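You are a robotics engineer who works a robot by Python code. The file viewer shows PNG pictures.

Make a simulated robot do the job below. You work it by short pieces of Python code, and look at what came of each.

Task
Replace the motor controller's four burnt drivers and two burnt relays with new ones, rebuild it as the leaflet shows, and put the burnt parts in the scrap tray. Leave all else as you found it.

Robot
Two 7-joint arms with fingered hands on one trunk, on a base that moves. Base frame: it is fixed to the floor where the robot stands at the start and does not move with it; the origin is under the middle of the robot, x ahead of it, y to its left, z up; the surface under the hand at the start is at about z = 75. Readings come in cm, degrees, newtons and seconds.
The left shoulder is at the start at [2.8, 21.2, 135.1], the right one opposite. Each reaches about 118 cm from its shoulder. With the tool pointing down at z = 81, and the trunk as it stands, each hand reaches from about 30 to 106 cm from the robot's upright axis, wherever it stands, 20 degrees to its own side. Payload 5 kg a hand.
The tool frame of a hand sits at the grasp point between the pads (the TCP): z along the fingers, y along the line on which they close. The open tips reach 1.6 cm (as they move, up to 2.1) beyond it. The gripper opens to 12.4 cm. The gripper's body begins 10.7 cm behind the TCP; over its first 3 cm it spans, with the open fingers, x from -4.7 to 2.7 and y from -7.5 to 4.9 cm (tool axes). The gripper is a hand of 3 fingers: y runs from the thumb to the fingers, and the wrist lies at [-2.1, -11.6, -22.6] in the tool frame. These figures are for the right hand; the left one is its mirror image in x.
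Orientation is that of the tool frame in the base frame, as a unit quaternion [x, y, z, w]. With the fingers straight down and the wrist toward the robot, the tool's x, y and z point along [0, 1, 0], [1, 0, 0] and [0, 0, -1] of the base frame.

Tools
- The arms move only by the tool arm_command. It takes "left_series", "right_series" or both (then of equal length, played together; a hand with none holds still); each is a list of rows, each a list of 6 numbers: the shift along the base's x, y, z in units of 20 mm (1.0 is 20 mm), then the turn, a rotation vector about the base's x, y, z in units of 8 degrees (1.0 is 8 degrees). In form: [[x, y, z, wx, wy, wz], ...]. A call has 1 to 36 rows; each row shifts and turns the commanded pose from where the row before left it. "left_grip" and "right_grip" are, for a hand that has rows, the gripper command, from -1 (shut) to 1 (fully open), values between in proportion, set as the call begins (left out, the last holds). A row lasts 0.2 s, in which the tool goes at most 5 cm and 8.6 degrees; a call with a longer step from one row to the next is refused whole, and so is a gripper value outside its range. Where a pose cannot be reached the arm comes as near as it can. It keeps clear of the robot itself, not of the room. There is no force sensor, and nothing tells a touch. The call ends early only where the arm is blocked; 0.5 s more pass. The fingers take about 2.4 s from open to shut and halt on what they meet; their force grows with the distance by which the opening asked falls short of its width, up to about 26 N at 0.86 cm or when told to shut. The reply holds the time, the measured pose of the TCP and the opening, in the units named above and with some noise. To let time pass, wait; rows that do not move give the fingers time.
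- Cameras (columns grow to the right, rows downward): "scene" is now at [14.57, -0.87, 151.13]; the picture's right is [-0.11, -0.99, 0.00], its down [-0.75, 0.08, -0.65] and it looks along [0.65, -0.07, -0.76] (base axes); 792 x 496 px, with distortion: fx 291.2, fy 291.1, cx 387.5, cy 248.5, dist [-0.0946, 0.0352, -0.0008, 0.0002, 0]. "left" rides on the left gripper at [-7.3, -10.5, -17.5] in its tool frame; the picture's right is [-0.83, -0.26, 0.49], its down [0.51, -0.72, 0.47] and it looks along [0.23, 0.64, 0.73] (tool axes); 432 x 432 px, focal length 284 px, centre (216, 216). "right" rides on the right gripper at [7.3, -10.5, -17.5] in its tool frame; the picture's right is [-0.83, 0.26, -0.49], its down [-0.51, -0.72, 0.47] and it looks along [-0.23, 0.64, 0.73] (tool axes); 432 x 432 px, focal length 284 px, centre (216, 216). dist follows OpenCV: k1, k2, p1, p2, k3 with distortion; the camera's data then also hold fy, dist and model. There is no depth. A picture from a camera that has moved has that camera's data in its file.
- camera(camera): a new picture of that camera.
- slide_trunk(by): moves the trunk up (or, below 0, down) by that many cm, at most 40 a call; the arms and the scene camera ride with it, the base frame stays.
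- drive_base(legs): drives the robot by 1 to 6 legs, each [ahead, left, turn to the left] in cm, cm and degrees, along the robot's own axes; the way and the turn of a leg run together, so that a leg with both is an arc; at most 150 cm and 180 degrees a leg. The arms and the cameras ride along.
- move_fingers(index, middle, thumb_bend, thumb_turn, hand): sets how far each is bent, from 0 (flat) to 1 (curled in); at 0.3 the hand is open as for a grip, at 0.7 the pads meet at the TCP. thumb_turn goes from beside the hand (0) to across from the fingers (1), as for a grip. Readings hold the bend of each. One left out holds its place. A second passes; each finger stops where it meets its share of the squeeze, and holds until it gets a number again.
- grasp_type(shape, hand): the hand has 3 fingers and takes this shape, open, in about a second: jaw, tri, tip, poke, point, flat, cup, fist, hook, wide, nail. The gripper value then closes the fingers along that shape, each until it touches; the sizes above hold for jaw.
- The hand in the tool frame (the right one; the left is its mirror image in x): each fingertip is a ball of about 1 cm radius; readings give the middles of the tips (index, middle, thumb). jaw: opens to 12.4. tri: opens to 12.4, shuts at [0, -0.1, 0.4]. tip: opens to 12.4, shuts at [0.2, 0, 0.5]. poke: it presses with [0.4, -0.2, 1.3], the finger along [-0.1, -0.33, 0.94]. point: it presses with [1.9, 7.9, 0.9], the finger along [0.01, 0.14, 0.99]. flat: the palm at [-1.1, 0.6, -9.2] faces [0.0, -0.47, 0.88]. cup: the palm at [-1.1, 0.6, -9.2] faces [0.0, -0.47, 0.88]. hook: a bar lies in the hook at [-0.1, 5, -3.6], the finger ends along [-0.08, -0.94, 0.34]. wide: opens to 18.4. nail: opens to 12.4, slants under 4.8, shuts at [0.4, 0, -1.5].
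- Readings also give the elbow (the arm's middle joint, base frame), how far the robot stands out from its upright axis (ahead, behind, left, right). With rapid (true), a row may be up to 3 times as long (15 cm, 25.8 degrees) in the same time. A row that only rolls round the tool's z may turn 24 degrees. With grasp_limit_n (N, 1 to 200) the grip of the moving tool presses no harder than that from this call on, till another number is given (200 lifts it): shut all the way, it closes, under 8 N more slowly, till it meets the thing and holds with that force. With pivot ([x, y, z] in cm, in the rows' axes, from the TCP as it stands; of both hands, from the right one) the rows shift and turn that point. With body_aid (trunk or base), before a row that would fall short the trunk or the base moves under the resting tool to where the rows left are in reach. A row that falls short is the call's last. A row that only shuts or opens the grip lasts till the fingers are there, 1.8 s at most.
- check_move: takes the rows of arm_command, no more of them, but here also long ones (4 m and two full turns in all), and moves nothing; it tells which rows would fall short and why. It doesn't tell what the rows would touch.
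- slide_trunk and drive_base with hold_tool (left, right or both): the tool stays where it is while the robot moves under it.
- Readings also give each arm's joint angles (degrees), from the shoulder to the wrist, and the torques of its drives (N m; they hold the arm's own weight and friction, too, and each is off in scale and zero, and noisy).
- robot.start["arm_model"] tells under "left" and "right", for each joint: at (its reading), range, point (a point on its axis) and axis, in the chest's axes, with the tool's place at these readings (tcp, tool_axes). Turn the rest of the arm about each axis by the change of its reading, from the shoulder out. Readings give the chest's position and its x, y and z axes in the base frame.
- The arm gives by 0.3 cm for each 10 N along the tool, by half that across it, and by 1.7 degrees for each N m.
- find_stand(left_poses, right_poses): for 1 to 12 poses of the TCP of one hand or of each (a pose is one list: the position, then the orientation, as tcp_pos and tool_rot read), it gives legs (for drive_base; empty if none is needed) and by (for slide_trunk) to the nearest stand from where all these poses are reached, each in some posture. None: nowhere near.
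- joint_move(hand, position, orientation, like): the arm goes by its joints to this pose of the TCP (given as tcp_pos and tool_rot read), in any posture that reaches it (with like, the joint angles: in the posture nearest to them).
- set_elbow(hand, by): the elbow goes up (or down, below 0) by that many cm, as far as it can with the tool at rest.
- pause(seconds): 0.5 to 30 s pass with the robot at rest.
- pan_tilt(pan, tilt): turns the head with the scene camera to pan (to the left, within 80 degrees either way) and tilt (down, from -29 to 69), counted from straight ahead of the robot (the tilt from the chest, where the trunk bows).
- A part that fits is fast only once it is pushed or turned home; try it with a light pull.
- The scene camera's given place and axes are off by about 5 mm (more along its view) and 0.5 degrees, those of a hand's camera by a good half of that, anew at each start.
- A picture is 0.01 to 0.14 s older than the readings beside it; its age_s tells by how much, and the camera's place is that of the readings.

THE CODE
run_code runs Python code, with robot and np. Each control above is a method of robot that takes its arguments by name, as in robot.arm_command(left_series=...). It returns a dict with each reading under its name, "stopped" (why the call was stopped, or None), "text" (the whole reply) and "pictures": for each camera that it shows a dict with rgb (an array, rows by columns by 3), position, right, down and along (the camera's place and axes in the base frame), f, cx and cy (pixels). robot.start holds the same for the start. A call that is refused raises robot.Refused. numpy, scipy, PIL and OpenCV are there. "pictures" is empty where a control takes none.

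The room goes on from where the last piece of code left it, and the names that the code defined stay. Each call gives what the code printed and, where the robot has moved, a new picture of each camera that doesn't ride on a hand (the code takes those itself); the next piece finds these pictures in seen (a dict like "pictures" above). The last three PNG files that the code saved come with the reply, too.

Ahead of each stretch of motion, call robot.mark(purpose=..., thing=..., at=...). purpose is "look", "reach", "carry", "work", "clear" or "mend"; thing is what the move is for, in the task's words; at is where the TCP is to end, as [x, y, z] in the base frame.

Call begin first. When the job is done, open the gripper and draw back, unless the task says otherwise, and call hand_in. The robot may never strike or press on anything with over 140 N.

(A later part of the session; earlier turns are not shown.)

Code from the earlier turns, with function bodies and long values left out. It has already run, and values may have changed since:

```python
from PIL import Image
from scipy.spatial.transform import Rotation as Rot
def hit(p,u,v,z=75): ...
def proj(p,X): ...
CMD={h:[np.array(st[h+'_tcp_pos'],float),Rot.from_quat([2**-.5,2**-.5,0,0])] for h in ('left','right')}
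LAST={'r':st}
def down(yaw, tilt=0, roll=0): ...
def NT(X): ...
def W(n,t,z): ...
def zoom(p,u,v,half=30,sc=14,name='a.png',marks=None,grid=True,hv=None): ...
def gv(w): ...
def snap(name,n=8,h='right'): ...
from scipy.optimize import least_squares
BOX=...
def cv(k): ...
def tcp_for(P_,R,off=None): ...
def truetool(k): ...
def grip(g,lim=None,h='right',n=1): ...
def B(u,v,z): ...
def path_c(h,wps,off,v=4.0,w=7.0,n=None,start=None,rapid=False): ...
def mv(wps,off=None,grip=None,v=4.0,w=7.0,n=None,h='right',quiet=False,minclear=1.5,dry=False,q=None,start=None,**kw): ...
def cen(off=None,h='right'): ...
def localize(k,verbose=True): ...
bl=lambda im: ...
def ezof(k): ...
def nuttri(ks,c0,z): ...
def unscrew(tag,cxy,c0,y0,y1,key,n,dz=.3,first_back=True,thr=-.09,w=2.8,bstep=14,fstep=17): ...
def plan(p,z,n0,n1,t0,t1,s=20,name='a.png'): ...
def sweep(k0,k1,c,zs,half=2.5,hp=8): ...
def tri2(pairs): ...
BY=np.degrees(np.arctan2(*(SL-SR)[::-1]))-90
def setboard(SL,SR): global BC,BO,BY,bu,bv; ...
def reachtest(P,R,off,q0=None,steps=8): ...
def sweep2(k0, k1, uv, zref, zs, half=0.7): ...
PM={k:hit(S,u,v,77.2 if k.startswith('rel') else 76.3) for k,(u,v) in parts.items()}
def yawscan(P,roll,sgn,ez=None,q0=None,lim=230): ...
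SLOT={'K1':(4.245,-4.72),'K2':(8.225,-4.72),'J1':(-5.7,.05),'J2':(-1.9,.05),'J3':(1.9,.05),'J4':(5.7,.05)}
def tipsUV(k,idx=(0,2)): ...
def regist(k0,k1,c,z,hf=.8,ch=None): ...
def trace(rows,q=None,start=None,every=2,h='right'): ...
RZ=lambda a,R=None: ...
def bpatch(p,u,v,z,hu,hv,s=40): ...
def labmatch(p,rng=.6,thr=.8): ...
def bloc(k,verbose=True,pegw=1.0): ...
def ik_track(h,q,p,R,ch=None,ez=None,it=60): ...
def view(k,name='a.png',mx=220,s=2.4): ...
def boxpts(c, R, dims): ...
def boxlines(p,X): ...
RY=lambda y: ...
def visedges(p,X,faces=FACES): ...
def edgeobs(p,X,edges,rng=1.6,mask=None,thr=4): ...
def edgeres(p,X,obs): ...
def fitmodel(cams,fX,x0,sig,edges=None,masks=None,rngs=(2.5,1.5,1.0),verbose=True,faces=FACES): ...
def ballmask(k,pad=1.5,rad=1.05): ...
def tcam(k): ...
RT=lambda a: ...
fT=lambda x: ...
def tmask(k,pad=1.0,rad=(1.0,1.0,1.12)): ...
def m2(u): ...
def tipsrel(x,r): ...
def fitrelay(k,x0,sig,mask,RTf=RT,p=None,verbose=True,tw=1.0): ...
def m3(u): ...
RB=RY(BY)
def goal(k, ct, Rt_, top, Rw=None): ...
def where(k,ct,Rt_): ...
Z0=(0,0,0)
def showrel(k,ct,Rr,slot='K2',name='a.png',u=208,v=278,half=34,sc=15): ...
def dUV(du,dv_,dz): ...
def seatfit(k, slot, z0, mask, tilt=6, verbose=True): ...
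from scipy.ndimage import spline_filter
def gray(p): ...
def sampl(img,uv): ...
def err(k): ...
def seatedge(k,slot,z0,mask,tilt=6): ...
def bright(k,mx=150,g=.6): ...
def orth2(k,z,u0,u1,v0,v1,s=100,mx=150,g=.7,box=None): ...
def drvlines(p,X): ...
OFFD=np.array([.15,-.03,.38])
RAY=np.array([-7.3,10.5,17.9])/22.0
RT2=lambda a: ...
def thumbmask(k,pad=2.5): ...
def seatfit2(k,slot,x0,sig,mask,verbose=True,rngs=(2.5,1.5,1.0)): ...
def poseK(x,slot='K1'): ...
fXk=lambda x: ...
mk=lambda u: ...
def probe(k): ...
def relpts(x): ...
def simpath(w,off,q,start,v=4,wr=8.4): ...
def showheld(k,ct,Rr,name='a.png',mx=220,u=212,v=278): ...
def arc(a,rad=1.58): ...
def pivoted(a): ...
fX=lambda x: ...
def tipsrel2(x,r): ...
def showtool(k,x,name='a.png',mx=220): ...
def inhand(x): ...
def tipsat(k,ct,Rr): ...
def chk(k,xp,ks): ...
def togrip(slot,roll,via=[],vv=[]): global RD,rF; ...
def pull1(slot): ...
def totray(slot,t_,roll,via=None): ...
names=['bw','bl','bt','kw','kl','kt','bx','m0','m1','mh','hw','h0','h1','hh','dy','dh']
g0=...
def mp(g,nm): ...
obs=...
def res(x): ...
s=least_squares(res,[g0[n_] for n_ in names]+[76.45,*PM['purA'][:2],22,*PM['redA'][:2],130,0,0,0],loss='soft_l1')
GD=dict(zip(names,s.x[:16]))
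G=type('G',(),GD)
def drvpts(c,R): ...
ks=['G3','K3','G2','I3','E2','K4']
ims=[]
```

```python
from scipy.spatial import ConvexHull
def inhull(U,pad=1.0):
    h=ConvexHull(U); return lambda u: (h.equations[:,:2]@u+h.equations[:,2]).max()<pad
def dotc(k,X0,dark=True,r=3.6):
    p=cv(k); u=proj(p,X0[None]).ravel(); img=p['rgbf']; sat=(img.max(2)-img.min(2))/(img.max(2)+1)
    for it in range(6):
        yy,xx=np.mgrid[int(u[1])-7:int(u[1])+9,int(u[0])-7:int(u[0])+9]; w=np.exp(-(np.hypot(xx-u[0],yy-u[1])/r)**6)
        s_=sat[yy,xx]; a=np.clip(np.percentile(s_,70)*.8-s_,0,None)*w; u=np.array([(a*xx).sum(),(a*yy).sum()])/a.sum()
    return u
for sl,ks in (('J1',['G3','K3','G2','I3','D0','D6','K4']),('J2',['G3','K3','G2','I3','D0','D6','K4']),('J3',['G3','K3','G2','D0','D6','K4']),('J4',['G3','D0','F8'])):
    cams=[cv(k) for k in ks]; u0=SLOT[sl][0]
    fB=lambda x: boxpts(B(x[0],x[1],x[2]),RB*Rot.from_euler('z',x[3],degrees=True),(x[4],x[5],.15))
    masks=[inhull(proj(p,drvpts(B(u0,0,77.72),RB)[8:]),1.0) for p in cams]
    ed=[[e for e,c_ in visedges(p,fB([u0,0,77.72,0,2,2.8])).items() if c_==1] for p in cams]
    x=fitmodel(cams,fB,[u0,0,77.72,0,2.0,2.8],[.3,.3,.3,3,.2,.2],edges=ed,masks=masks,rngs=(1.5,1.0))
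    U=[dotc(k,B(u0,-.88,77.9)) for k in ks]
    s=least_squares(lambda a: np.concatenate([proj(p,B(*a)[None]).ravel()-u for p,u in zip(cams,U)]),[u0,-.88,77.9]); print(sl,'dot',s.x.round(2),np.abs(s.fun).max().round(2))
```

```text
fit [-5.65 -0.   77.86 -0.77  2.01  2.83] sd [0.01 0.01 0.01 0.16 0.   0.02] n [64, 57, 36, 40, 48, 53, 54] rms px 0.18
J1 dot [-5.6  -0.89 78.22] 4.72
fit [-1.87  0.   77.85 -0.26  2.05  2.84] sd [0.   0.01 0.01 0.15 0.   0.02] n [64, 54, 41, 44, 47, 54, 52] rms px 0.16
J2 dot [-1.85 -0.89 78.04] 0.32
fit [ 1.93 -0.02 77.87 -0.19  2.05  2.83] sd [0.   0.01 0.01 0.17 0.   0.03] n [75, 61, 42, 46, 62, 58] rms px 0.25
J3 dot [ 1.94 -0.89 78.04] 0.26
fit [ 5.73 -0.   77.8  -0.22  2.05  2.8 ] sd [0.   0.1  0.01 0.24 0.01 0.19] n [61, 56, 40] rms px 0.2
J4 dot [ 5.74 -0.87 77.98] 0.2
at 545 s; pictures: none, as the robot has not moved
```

```python
for k_ in ['bw','bl','kw','kl','m0','m1','hw','h0','h1','hh']: GD[k_]*=.987
G=type('G',(),GD); ZD=76.52; ZS=77.82
DP={'purA':np.array([74.82,-7.75,22.3]),'redA':np.array([80.05,-8.09,130.2])}
def fitdrv(k,x0,z=None,mask=None,sig=(.5,.5,.001,8,.001,.001),rngs=(3,1.6,1.0),p=None):
    p=p or cv(k); pose=lambda x: (x[:3],RY(x[3])*Rot.from_rotvec(np.radians([x[4],x[5],0])))
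    fB=lambda x: drvpts(*pose(x)); X=fB(np.array(x0,float))
    hm=inhull(proj(p,X[8:]),1.0)
    eb=[e for e,c_ in visedges(p,X[:8]).items() if c_==1]
    x=fitmodel([p],fB,x0,sig,edges=[eb],masks=[lambda u: hm(u) or (mask is not None and mask(u))],rngs=rngs); return x,fB(x)
p=cv('H2'); ims=[]
for nm,uv,yw in (('purB',(339.5,352.5),184),('redB',(226,415),-68)):
    c0=hit(p,*uv,ZD); x,X=fitdrv('H2',[c0[0],c0[1],ZD,yw,0,0]); DP[nm]=x[[0,1,3]]
    ims.append(zoom(bright('H2',220,.8),uv[0]+2,uv[1],26,13,None,marks=drvlines(p,X)))
Image.fromarray(np.hstack(ims)).save('a.png'); print(DP)
for k in DP:
    n_,t_,_=NT(np.r_[DP[k][:2],0]); BOX['m'+k]=((n_-1.5,t_-1.5,75),(n_+1.5,t_+1.5,77.7))
def drvplan(nm,roll,yadd=0):
    Rg=down(DP[nm][2]+yadd-5,0,roll); P=np.r_[DP[nm][:2],ZD]+RY(DP[nm][2]).apply([0,.38,1.05]); return P,Rg,P-3.8*Rg.apply(RAY)
P,Rg,hov=drvplan('purA',12); c=cen(OFFD)
w7=[(c+[0,0,3.3],None),(W(66,48,84),down(-8,0,10)),(W(66.5,33,84),down(5,0,8)),(hov,Rg),(P+[0,0,1.8],None),(P,None)]
rows,end=path_c('right',w7,OFFD,4.6,8); trace(rows,every=2);
```

```text
fit [ 67.78 -14.3   76.52 184.55   0.    -0.  ] sd [0.01 0.01 0.   0.45 0.   0.  ] n [57] rms px 0.35
zoom origin 316 326 scale 13
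fit [ 77.91 -18.97  76.52 -65.85   0.     0.  ] sd [0.   0.   0.   0.24 0.   0.  ] n [94] rms px 0.31
zoom origin 202 389 scale 13
{'purA': array([74.82, -7.75, 22.3 ]), 'redA': array([ 80.05,  -8.09, 130.2 ]), 'purB': array([ 67.78004513, -14.30488401, 184.55301591]), 'redB': array([ 77.91356298, -18.96823435, -65.84921299])}
0 [65.4 66.5 80.2] -20 q [ 64  24 -93 112  10 -90 116] elbow [ 68.7  17.2 106. ] (8.2, 'cab3', 14) 0.0
2 [65.5 63.7 82.8] -16 q [ 66  28 -93 118  12 -90 113] elbow [ 69.9  14.3 108. ] (10.7, 'book', 7) 0.0
4 [65.8 55.  84.1] -12 q [ 67  40 -95 127  12 -85 109] elbow [ 69.9   5.  111.4] (6.3, 'cab1', 21) 0.0
6 [66.1 46.4 84.3] -7 q [ 67  52 -97 133  10 -77 104] elbow [ 67.8  -4.3 115.6] (6.0, 'cab1', 21) 0.0
8 [65.9 38.8 84.4] 0 q [  68   64 -100  137    7  -65   98] elbow [ 64.1 -12.1 120.4] (5.9, 'book', 18) 0.0
10 [67.  31.6 84.3] 6 q [  69   75 -103  137    8  -50   90] elbow [ 59.1 -18.5 125.7] (6.0, 'book', 21) 0.0
12 [69.9 23.1 82.8] 13 q [  71   86 -105  129   14  -28   76] elbow [ 53.5 -23.  130.6] (8.2, 'mpurA', 21) 0.0
14 [72.6 21.3 79.7] 17 q [  72   84 -107  121   22  -18   66] elbow [ 54.5 -22.4 129.9] (4.9, 'mredA', 21) 0.0
15 [72.6 21.3 77.9] 17 q [  69   83 -106  119   17  -17   71] elbow [ 55.2 -21.8 128.9] (3.0, 'mredA', 21) 0.0
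at 545 s; pictures: a.png
```

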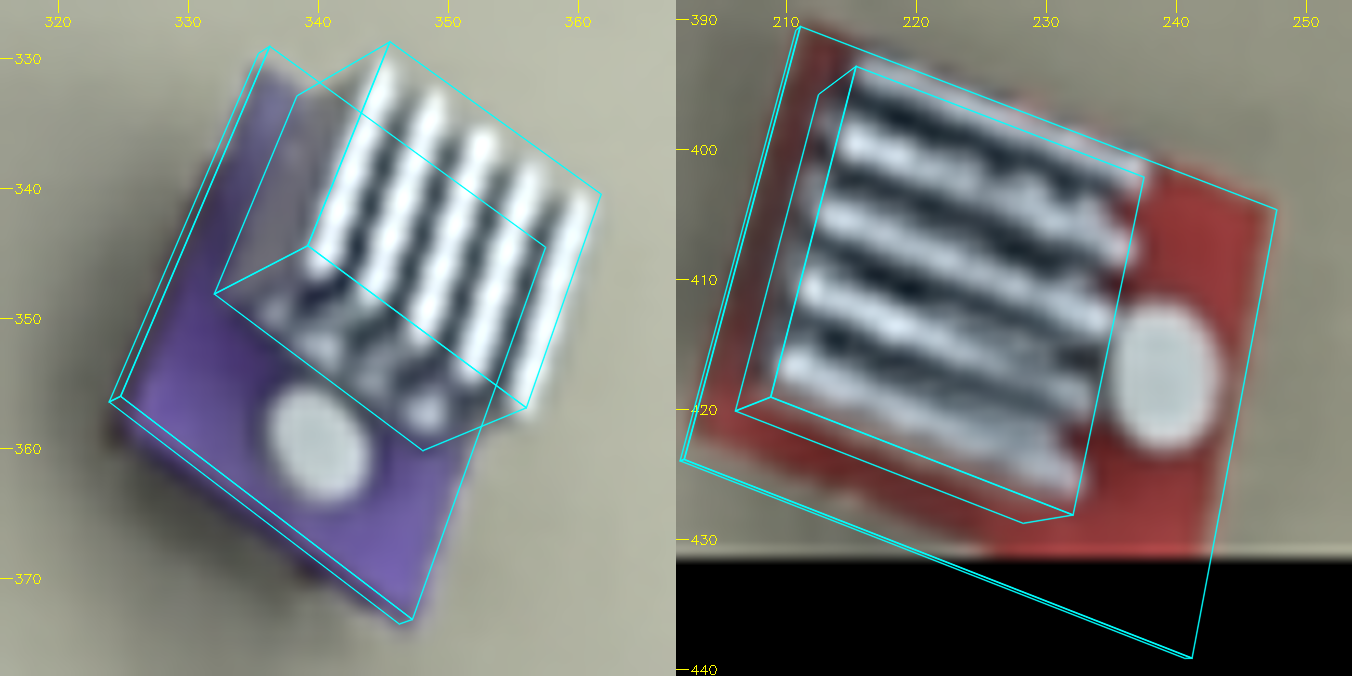

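```python
robot.mark(purpose='reach',thing='new purple driver for J4',at=tcp_for(P,Rg,OFFD).round(1).tolist())
r=mv(w7[:4],OFFD,v=[3,4.6,4.6,4.0],w=8)
snap('L0',8); localize('L0'); p=cv('L0')
x,X=fitdrv('L0',[*DP['purA'][:2],ZD,DP['purA'][2],0,0],mask=thumbmask('L0'))
zoom(bright('L0',220,.8),215,280,34,15,'a.png',marks=drvlines(p,X));
```

```text
sim rows 16 min clear (5.9, 'book', 18) at 8 ikerr 0.01 limit margin [ 98.  47.  40.   7. 143.  24.  56.] end q [  72.   87. -107.  124.   21.  -19.   66.] elbow [ 52.9 -23.4 131.1]
right t 549.1 tcp [73.36, -7.74, 81.21] err [-0.    0.05  0.01] [ 0.2  0.  -0.3] w 2.97 elbow [39.74, -41.82, 130.87] q [67.2, 86.9, -102.5, 124.8, 20.8, -19.2, 66.5]
   tips [0.06, 2.43, 0.56] [0.04, -2.53, 0.31] tq [10.16, 20.31, 12.99, 6.03, -0.07, 0.41, 0.32]
L0 pegs 15 rms 0.43 dv [-0.04 -0.05  0.03 -0.01 -0.06 -0.07] true [73.33 -7.67 81.34] true-cmd [-0.03  0.11  0.14] [ 0.06  0.1  -0.31]
fit [74.67 -7.59 76.52 21.19 -0.    0.  ] sd [0.02 0.01 0.   0.41 0.   0.  ] n [28] rms px 0.13
zoom origin 181 246 scale 15
at 549 s; pictures: scene, a.png
```

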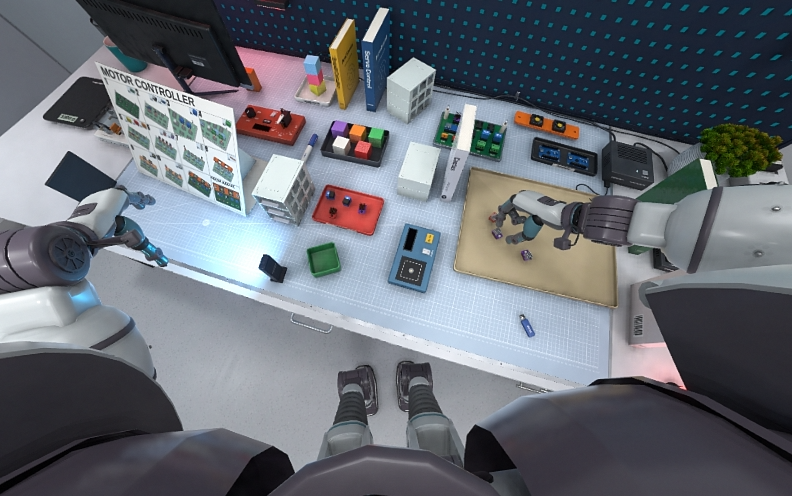

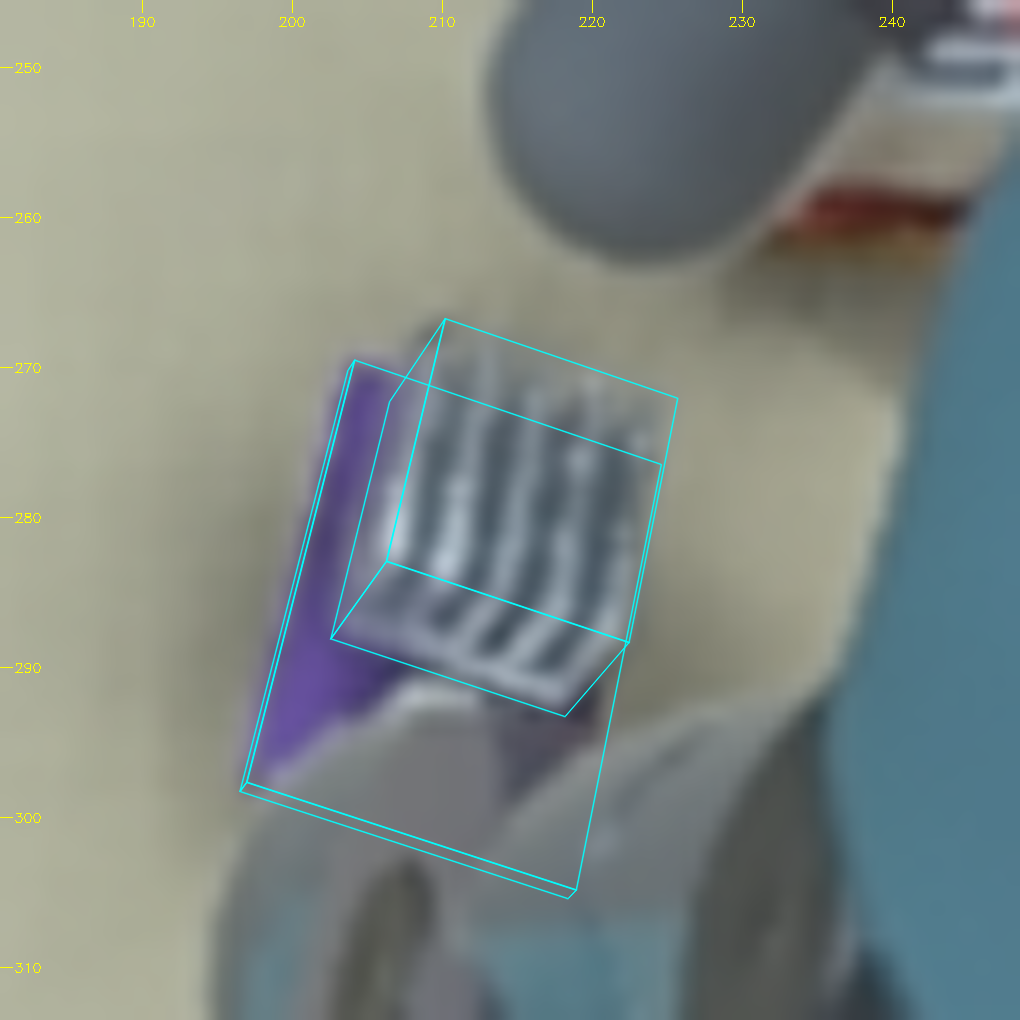

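```python
def drvdown(k,x,roll,yadd=0,xo=.15):
    e_=err(k); Rg=down(x[3]+yadd-5+.3,0,roll); P=np.r_[x[:2],ZD]+RY(x[3]).apply([xo,.36,1.03])-e_
    return mv([(P+[0,0,1.9],Rg),(P,Rg)],OFFD,v=[1.2,.8],grip=gv(2.6),minclear=1.0)
x[3]=21.7
r=drvdown('L0',x,12)
snap('L1',8); localize('L1'); p=cv('L1')
x1,X=fitdrv('L1',x,mask=thumbmask('L1'))
pt,Rt=truetool('L1'); print([ (RY(x1[3]).inv().apply(pt+Rt.apply(r['right_fingertips'][i])-x1[:3])).round(2) for i in (0,2)])
zoom(bright('L1',220,.8),213,284,32,16,'a.png',marks=drvlines(p,X));
```

```text
sim rows 6 min clear (2.9, 'mredA', 21) at 5 ikerr 0.01 limit margin [102.  61.  44.  20. 141.  96. 102.] end q [  65.   83. -102.  119.   17.  -17.   70.] elbow [ 54.9 -22.  128.7]
right t 550.6 tcp [75.15, -7.84, 77.63] err [-0.04  0.08 -0.12] [ 0.   0.1 -0.1] w 2.59 elbow [42.89, -41.12, 128.95] q [69.1, 82.6, -106.0, 119.7, 15.6, -17.6, 72.1]
   tips [0.15, 2.27, 0.43] [-0.05, -2.37, 0.31] tq [12.6, 19.86, 12.84, 5.88, -0.03, 0.34, 0.47]
L1 pegs 10 rms 0.36 dv [ 0.   -0.02  0.02 -0.02 -0.04 -0.04] true [75.08 -7.87 77.81] true-cmd [-0.11  0.05  0.06] [ 0.    0.16 -0.09]
fit [74.56 -7.63 76.52 21.63  0.    0.  ] sd [0.02 0.01 0.   0.29 0.   0.  ] n [33] rms px 0.14
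[array([0.36, 2.68, 0.9 ]), array([ 0.2 , -1.96,  0.98])]
zoom origin 181 252 scale 16
at 551 s; pictures: scene, a.png
```

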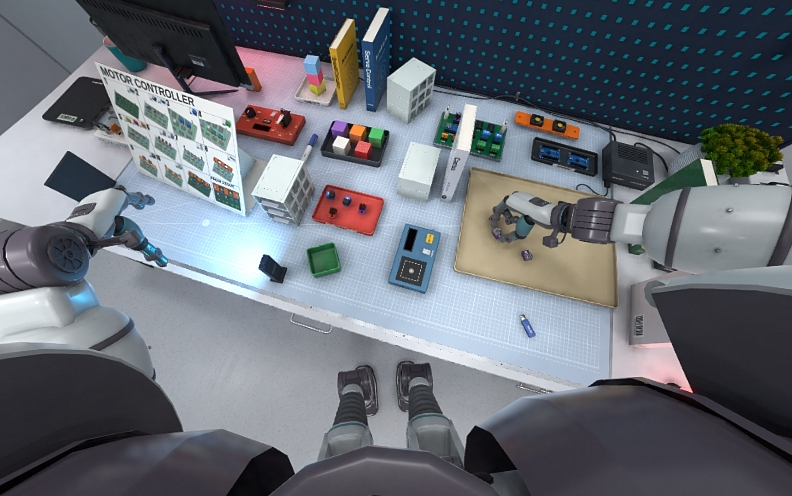

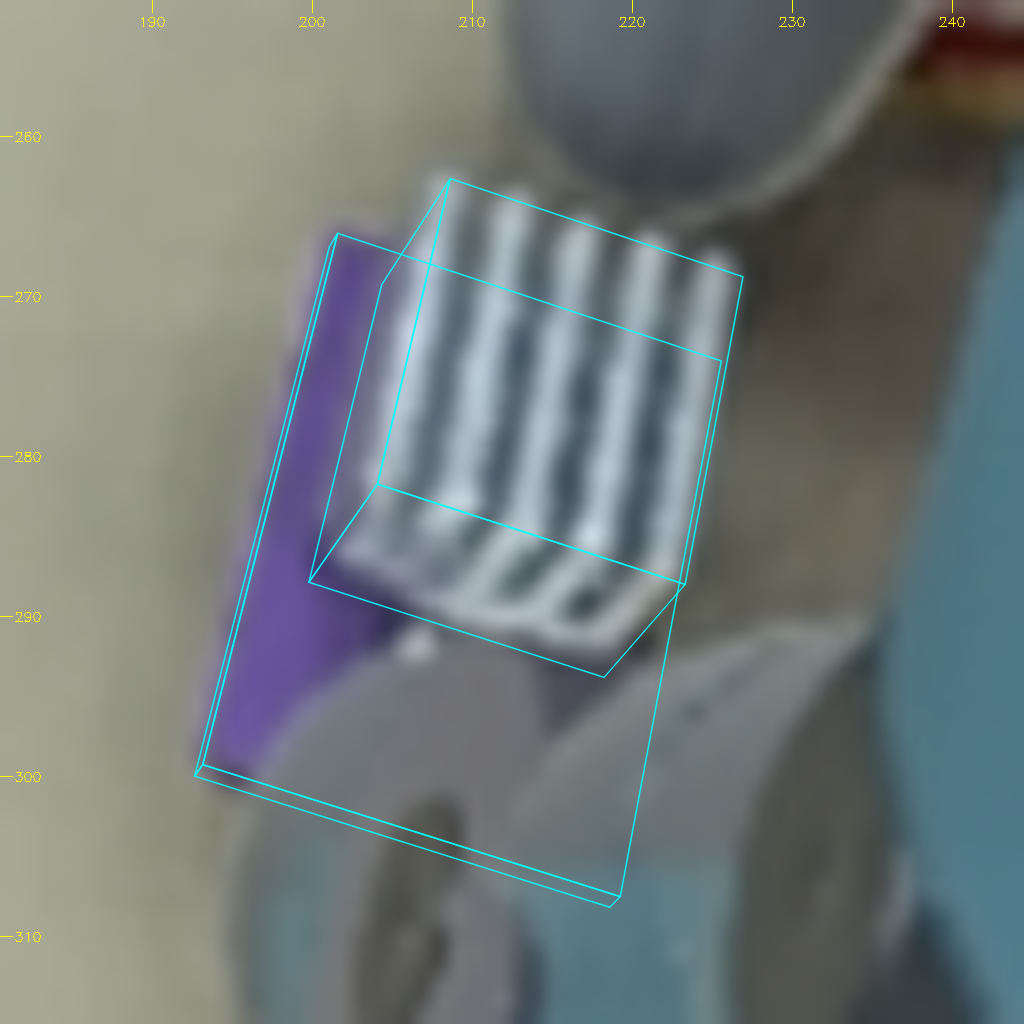

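```python
def finfit(p,c,R,y0=.0,y1=1.0,verbose=True):
    g=spline_filter(p['rgbf'].mean(2).astype(np.float64),3); xs=np.arange(-.85,.851,.02); out=[]
    for ya,yb in ((y0,(y0+y1)/2),((y0+y1)/2,y1)):
        ys=np.linspace(ya,yb,10); XX,YY=np.meshgrid(xs,ys)
        v_=sampl(g,proj(p,c+R.apply(np.stack([XX.ravel(),YY.ravel(),0*XX.ravel()+G.hh],1)))).reshape(XX.shape).mean(0)
        w=np.clip((.68-np.abs(xs))/.33,0,1); v_=v_-np.polyval(np.polyfit(xs,v_,2,w=np.sqrt(w)+1e-6),xs)
        z=(w*v_*np.exp(2j*np.pi*xs/FP)).sum()/w.sum(); out.append((np.angle(z)/2/np.pi*FP,abs(z)))
    off=(out[0][0]+out[1][0])/2; yw=-np.degrees((out[1][0]-out[0][0])/((y1-y0)/2))
    if verbose: print('   fins: off',round(off,3),'yaw',round(yw,1),'amp',[round(o[1]) for o in out])
    return off,yw
FP=.335
pt,Rt=truetool('L1'); finfit(p,x1[:3],RY(x1[3]),-.2,1.1)
ctD=Rt.inv().apply(x1[:3]-pt); RrD=Rt.inv()*RY(x1[3]); print(ctD.round(2))
def pinch(dz=0,dx=0,lim=9):
    d=CMD['right'][1].apply([dx,0,0])*[1,1,0]+[0,0,dz]
    r=robot.arm_command(right_series=[[*(d/2),0,0,0],[0]*6],right_grip=-1,grasp_limit_n=lim); LAST['r']=r; CMD['right'][0]=CMD['right'][0]+d
    print(r['t'],r['right_grip_width'],r['right_fingertips'],r['stopped']); return r
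r=pinch(.08,.06)
snap('L2',8)
def showdrv(k,ct,Rr,name='a.png',mx=220,extra=[]):
    pT=tcam(k); pg=dict(pT); pg['rgb']=(255*np.clip(pT['rgbf']/mx,0,1)**.8).astype(np.uint8)
    fins=[proj(pT,ct+Rr.apply([[i*FP,G.h0,G.hh],[i*FP,G.h1,G.hh]])) for i in range(-2,3)]
    return zoom(pg,213,284,30,16,name,marks=boxlines(pT,drvpts(ct,Rr)[:8])+fins+extra)
a=showdrv('L1',ctD,RrD,None); b=showdrv('L2',ctD,RrD,None); Image.fromarray(np.hstack([a[:,120:-120],b[:,120:-120]])).save('a.png')
```

```text
fins: off -0.055 yaw 0.9 amp [22, 19]
[ 0.1  -0.43  1.34]
551.5 1.43 [[0.32, 1.31, 0.62], [-1.33, -0.46, -5.72], [-0.05, -2.37, 0.31]] None
zoom origin 183 254 scale 16
zoom origin 183 254 scale 16
at 551 s; pictures: scene, a.png
```

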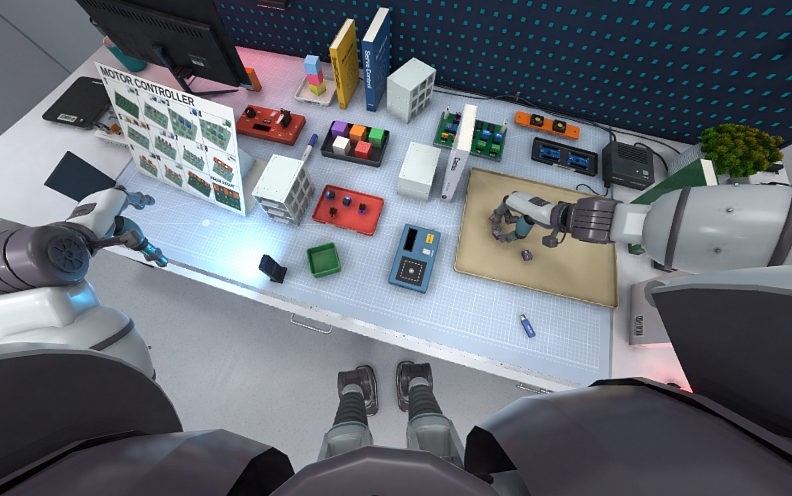

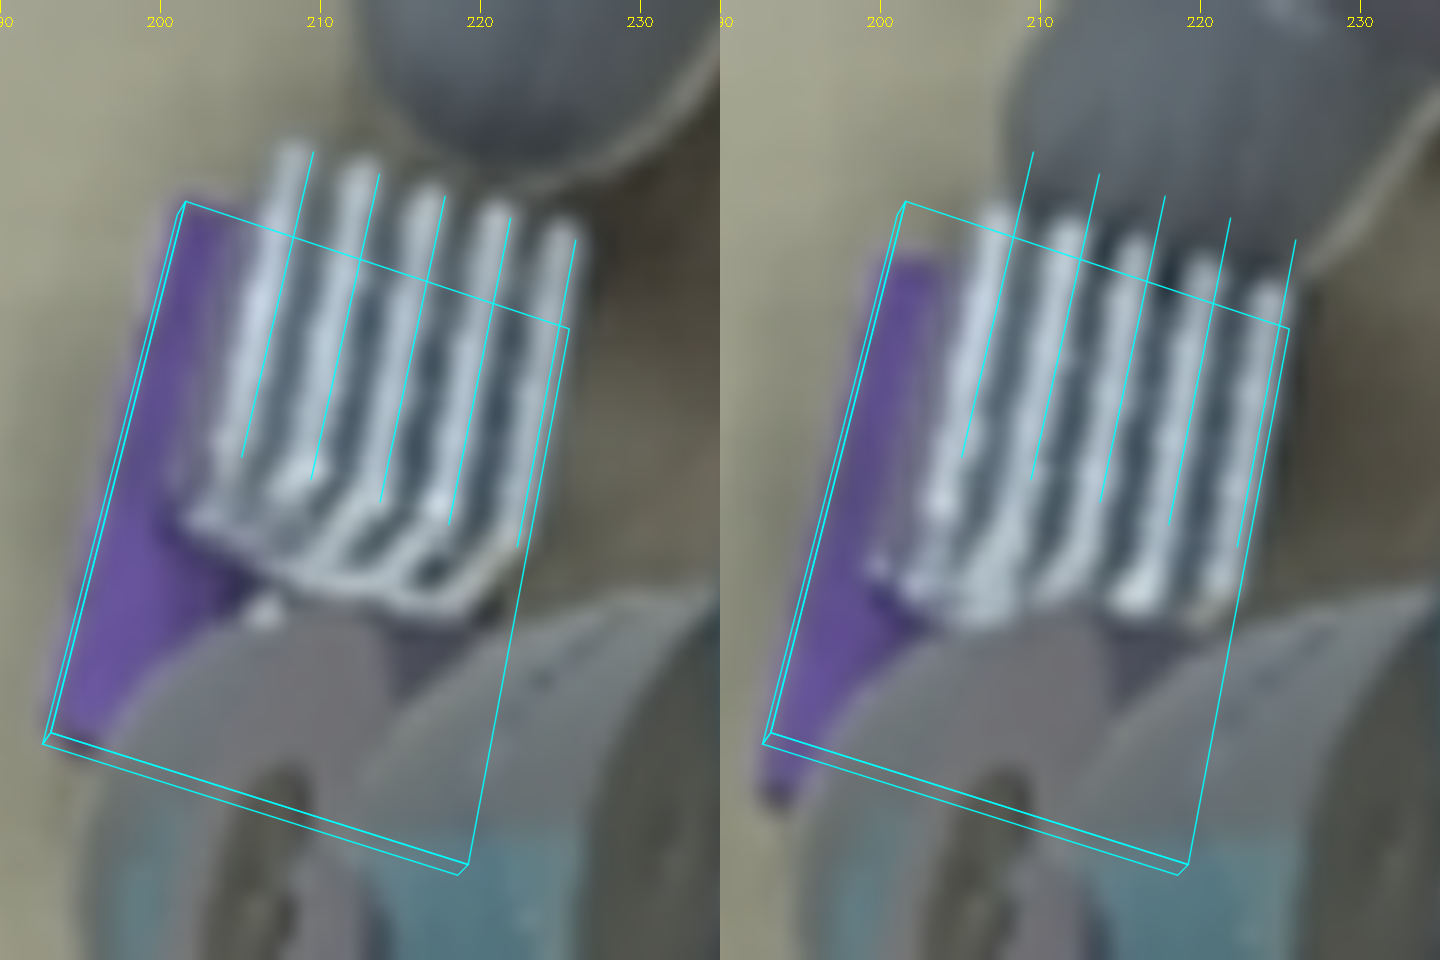

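```python
robot.mark(purpose='mend',thing='pinch the new purple driver by its heat sink',at=(CMD['right'][0]+[0,0,.2]).round(1).tolist())
r=grip(gv(2.4),26)
d=CMD['right'][1].apply([.04,-.3,0])*[1,1,0]+[0,0,.22]
r=mv([(CMD['right'][0]+d,None)],Z0,n=1,quiet=True,minclear=1.0)
snap('L3',8); localize('L3'); p=cv('L3'); pt,Rt=truetool('L3')
x1,X=fitdrv('L3',[*(x1[:2]+RY(x1[3]).apply([0,-.33,0])[:2]),*x1[2:]],mask=thumbmask('L3')); finfit(p,x1[:3],RY(x1[3]),-.2,1.1)
print([ (RY(x1[3]).inv().apply(pt+Rt.apply(r['right_fingertips'][i])-x1[:3])).round(2) for i in (0,2)])
ctD=Rt.inv().apply(x1[:3]-pt); RrD=Rt.inv()*RY(x1[3]); print(ctD.round(2))
r=grip(-1,10)
snap('L4',8)
a=showdrv('L3',ctD,RrD,None); b=showdrv('L4',ctD,RrD,None); Image.fromarray(np.hstack([a[:,120:-120],b[:,120:-120]])).save('a.png')
```

```text
grip 552.4 2.57 [[0.19, 2.22, 0.48], [-1.33, -0.33, -5.6], [0.01, -2.31, 0.25]] [75.21, -7.77, 77.82] None
L3 pegs 11 rms 0.35 dv [-0.01 -0.01  0.01 -0.03 -0.01 -0.02] true [74.89 -7.91 78.12] true-cmd [ 0.01 -0.    0.07] [-0.03  0.1  -0.04]
fit [74.46 -7.68 76.52 20.82  0.    0.  ] sd [0.01 0.01 0.   0.31 0.   0.  ] n [34] rms px 0.15
   fins: off -0.051 yaw 1.3 amp [19, 18]
[array([0.23, 2.55, 1.16]), array([ 0.15, -1.99,  1.36])]
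[ 0.   -0.33  1.63]
grip 554.4 1.4 [[0.26, 1.32, 0.51], [-1.33, -0.55, -6.3], [-0.05, -1.66, 0.26]] [75.0, -7.66, 77.92] None
zoom origin 183 254 scale 16
zoom origin 183 254 scale 16
at 554 s; pictures: scene, a.png
```

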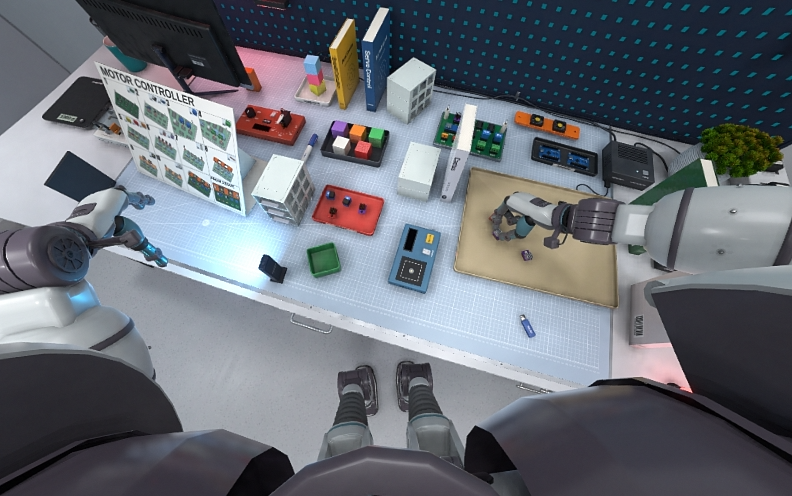

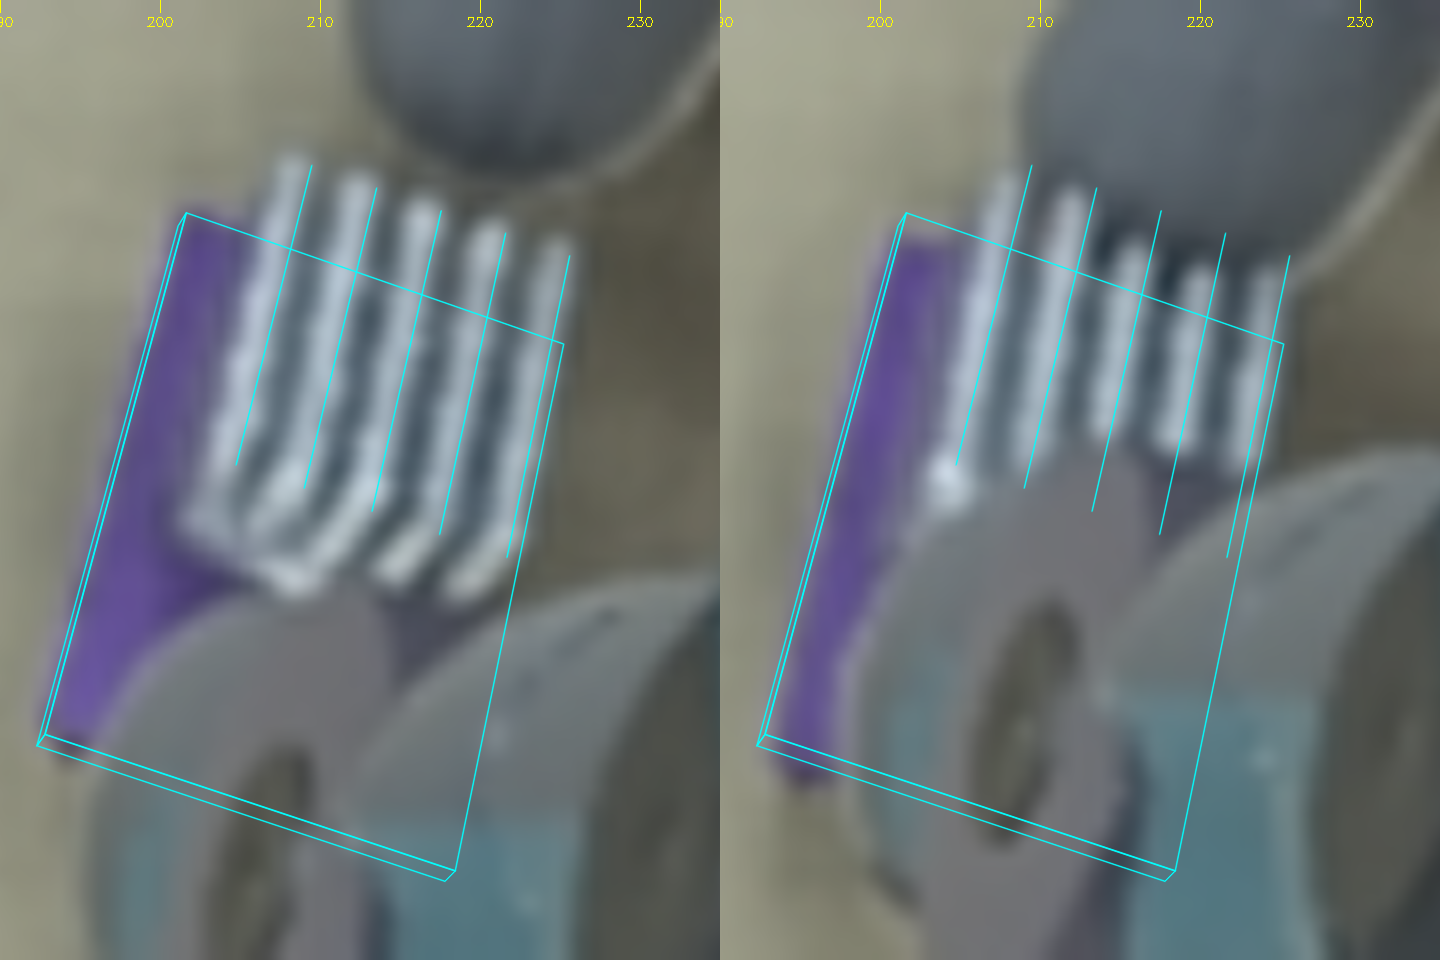

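```python
c=cen(OFFD); RJ4=down(BY-6.5,0,12)
robot.mark(purpose='carry',thing='new purple driver to socket J4',at=tcp_for(B(5.85,.4,79.2),RJ4,OFFD).round(1).tolist())
w8=[(c+[0,0,1.2],None),(c+[0.5,0,4.5],None),(W(84,22,85),down(-5,0,9)),(W(100,25.5,85),down(-22,0,12)),(B(5.85,.2,82.6),RJ4),(B(5.85,.42,80.7),RJ4)]
vv=[.6,2.5,4.2,4.2,3.5,1.0]
rows,end=path_c('right',w8,OFFD,vv,7); trace(rows,every=3)
r=mv(w8,OFFD,v=vv); rF=r
snap('L5',8); bloc('L5')
a=showdrv('L4',ctD,RrD,None); b=showdrv('L5',ctD,RrD,None,170); Image.fromarray(np.hstack([a[:,120:-120],b[:,120:-120]])).save('a.png')
```

```text
0 [72.3 21.1 78.1] 17 q [  69   83 -106  120   16  -17   72] elbow [ 54.9 -22.  129.2] (3.2, 'mredA', 21) 0.0
3 [72.7 21.3 82.4] 17 q [  75   86 -108  124   29  -19   60] elbow [ 53.3 -23.1 131.2] (7.5, 'mredA', 21) 0.0
6 [82.7 21.6 85.3] -3 q [  78   82 -102  121   27  -35   78] elbow [ 56.3 -21.3 130.2] (10.6, 'mredA', 20) 0.0
9 [94.6 23.8 85.3] -16 q [ 81  73 -99 108  33 -40  85] elbow [ 62.2 -16.4 127.9] (8.7, 'book', 14) 0.0
12 [106.1  27.4  84.4] -26 q [ 82  61 -97  90  39 -42  87] elbow [ 68.3  -9.1 125.3] (4.7, 'book', 14) 0.0
15 [109.4  28.5  81.5] -29 q [ 81  56 -97  83  39 -41  89] elbow [ 70.1  -5.6 123.4] (4.7, 'book', 14) 0.0
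16 [109.4  28.5  81. ] -29 q [ 81  56 -97  82  39 -41  89] elbow [ 70.1  -5.4 123.1] (4.6, 'book', 14) 0.0
sim rows 17 min clear (3.2, 'mredA', 21) at 0 ikerr 0.01 limit margin [ 88.  61.  39.  19. 124.  73.  83.] end q [ 81.  56. -97.  82.  39. -41.  89.] elbow [ 70.1  -5.4 123.1]
right t 558.3 tcp [112.07, -14.98, 81.07] err [0.05 0.21 0.03] [ 0.2  0.4 -0.4] w 1.36 elbow [63.0, -31.69, 122.88] q [79.7, 55.5, -95.3, 82.1, 39.0, -41.7, 88.9]
   tips [0.26, 1.32, 0.51] [0.09, -1.72, 0.32] tq [32.57, 11.07, 18.66, 0.74, -0.65, 0.05, 0.27]
L5 labels 7 rms px 0.09 tcp uv [ 5.94  0.34 81.07] true-cmd uvz [-0.14 -0.08  0.03] rot [ 0.23  0.48 -0.2 ]
zoom origin 183 254 scale 16
zoom origin 183 254 scale 16
at 558 s; pictures: scene, a.png
```

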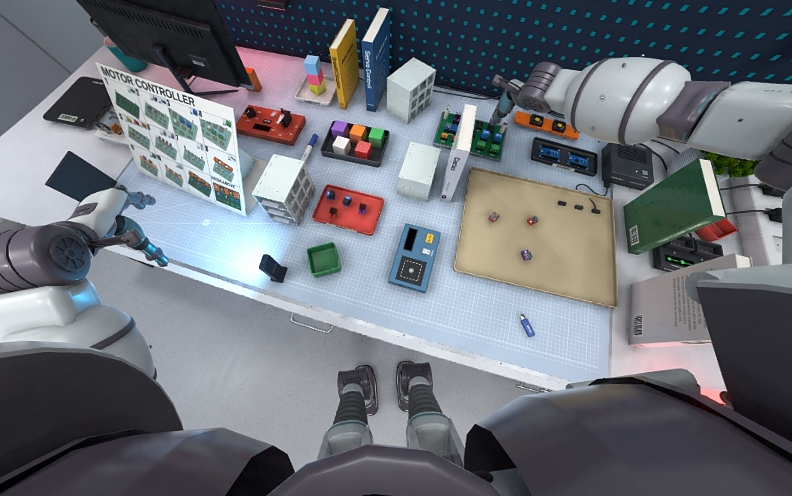

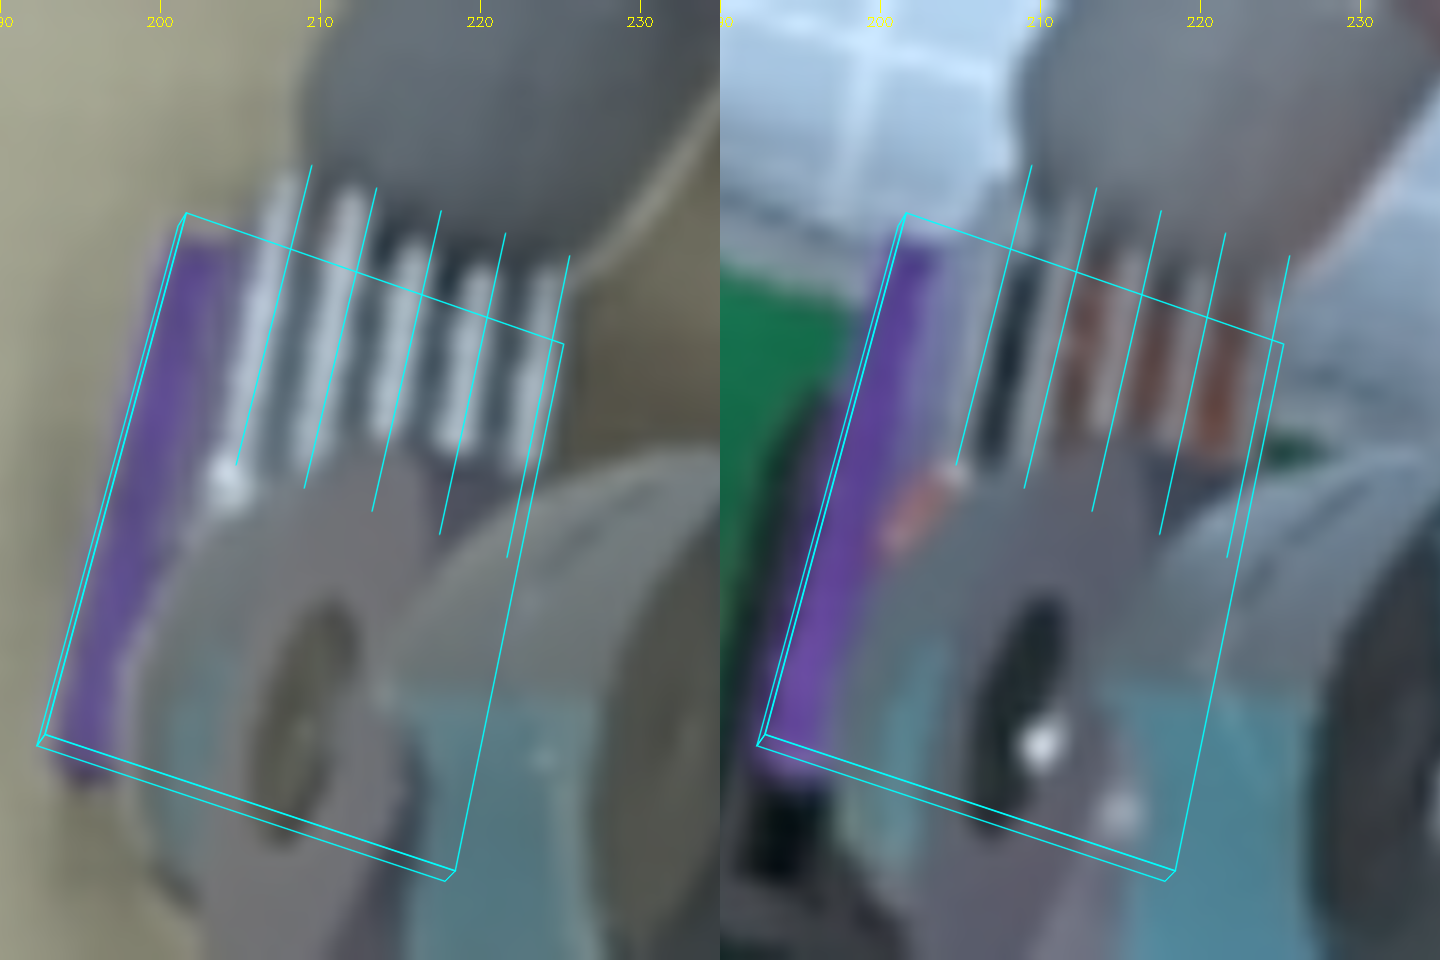

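```python
import inspect
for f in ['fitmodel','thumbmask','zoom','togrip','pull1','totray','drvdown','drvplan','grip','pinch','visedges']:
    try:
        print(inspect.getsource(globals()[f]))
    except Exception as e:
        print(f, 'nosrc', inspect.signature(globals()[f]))
c5=ctD+np.array([0,-.12,0]); R5=RrD*Rot.from_euler('z',2,degrees=True)
showdrv('L5',c5,R5,'a.png')
view('L5','b.png')
```

```text
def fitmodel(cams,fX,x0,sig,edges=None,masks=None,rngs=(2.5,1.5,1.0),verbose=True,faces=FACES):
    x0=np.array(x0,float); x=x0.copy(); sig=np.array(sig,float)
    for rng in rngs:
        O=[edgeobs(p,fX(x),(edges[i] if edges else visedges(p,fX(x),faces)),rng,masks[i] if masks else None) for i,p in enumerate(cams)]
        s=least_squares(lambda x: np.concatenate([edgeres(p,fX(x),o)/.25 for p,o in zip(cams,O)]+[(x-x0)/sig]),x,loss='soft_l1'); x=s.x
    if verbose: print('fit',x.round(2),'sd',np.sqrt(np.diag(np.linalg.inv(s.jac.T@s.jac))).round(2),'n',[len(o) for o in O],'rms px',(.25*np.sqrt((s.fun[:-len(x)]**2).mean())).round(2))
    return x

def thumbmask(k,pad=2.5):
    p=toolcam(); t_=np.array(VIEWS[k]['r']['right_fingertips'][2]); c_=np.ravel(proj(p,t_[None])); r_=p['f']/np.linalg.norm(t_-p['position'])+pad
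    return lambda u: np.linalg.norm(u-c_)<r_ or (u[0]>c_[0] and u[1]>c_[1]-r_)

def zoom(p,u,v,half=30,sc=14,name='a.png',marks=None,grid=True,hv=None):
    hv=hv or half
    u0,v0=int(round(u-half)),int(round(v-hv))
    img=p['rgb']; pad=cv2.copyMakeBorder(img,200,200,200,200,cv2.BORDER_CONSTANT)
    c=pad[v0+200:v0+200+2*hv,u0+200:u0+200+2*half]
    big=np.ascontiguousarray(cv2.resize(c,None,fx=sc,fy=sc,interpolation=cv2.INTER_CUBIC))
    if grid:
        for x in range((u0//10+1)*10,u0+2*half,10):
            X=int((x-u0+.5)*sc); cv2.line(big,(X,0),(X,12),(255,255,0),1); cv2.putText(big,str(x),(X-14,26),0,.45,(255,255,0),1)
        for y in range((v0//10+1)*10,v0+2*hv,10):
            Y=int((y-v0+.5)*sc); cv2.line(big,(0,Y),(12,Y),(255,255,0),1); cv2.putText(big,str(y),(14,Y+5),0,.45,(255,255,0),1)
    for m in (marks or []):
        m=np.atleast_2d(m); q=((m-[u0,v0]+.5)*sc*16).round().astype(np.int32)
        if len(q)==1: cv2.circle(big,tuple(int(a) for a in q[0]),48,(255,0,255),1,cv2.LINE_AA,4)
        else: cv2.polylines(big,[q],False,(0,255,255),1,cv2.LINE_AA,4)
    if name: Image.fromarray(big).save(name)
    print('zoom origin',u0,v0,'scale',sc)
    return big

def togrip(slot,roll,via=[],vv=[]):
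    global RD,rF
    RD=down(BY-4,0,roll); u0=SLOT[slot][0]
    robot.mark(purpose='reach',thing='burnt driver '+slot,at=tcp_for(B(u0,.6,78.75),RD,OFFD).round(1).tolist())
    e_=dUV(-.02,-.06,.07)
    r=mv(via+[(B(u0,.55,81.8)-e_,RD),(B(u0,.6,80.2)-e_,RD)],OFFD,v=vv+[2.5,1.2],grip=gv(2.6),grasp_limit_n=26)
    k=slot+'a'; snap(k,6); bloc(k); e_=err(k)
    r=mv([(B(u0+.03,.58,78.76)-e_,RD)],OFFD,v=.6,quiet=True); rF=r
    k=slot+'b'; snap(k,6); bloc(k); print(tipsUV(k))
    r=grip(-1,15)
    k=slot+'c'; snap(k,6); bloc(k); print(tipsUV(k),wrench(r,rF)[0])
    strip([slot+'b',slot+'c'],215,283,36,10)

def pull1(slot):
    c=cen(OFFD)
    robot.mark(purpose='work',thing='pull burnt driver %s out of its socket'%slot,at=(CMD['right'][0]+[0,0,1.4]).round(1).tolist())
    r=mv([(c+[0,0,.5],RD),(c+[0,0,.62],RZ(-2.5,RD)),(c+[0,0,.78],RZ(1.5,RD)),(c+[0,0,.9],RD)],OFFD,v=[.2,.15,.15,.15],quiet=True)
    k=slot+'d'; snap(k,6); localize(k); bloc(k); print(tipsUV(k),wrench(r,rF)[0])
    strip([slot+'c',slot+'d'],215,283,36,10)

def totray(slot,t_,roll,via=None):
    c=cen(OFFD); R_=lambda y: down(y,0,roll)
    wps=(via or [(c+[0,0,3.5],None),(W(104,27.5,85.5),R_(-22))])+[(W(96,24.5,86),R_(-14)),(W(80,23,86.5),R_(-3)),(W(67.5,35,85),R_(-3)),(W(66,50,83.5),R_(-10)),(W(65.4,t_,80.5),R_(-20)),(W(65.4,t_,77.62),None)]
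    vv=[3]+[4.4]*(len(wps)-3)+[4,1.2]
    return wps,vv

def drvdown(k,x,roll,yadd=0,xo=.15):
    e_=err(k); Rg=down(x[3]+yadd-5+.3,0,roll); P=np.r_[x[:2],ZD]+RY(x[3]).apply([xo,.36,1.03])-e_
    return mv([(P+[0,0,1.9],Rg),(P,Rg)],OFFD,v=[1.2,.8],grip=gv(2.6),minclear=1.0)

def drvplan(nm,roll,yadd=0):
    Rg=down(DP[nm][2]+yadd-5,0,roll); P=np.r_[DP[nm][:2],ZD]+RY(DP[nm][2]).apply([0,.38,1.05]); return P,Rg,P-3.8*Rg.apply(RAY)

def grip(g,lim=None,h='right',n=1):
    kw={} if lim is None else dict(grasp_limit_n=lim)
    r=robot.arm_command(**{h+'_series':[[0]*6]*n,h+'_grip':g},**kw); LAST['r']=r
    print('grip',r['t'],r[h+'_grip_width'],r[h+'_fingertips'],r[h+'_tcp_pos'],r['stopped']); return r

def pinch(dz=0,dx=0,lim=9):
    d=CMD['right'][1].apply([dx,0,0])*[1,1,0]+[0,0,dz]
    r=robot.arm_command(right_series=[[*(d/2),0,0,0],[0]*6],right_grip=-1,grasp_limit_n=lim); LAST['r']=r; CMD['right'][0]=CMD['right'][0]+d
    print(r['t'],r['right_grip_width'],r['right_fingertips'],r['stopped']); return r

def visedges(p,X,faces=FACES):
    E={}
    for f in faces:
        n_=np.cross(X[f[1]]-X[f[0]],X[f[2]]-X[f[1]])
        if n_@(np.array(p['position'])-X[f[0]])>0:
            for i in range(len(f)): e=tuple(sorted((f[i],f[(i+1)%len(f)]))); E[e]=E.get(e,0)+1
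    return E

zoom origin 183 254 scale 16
at 558 s; pictures: a.png, b.png
```

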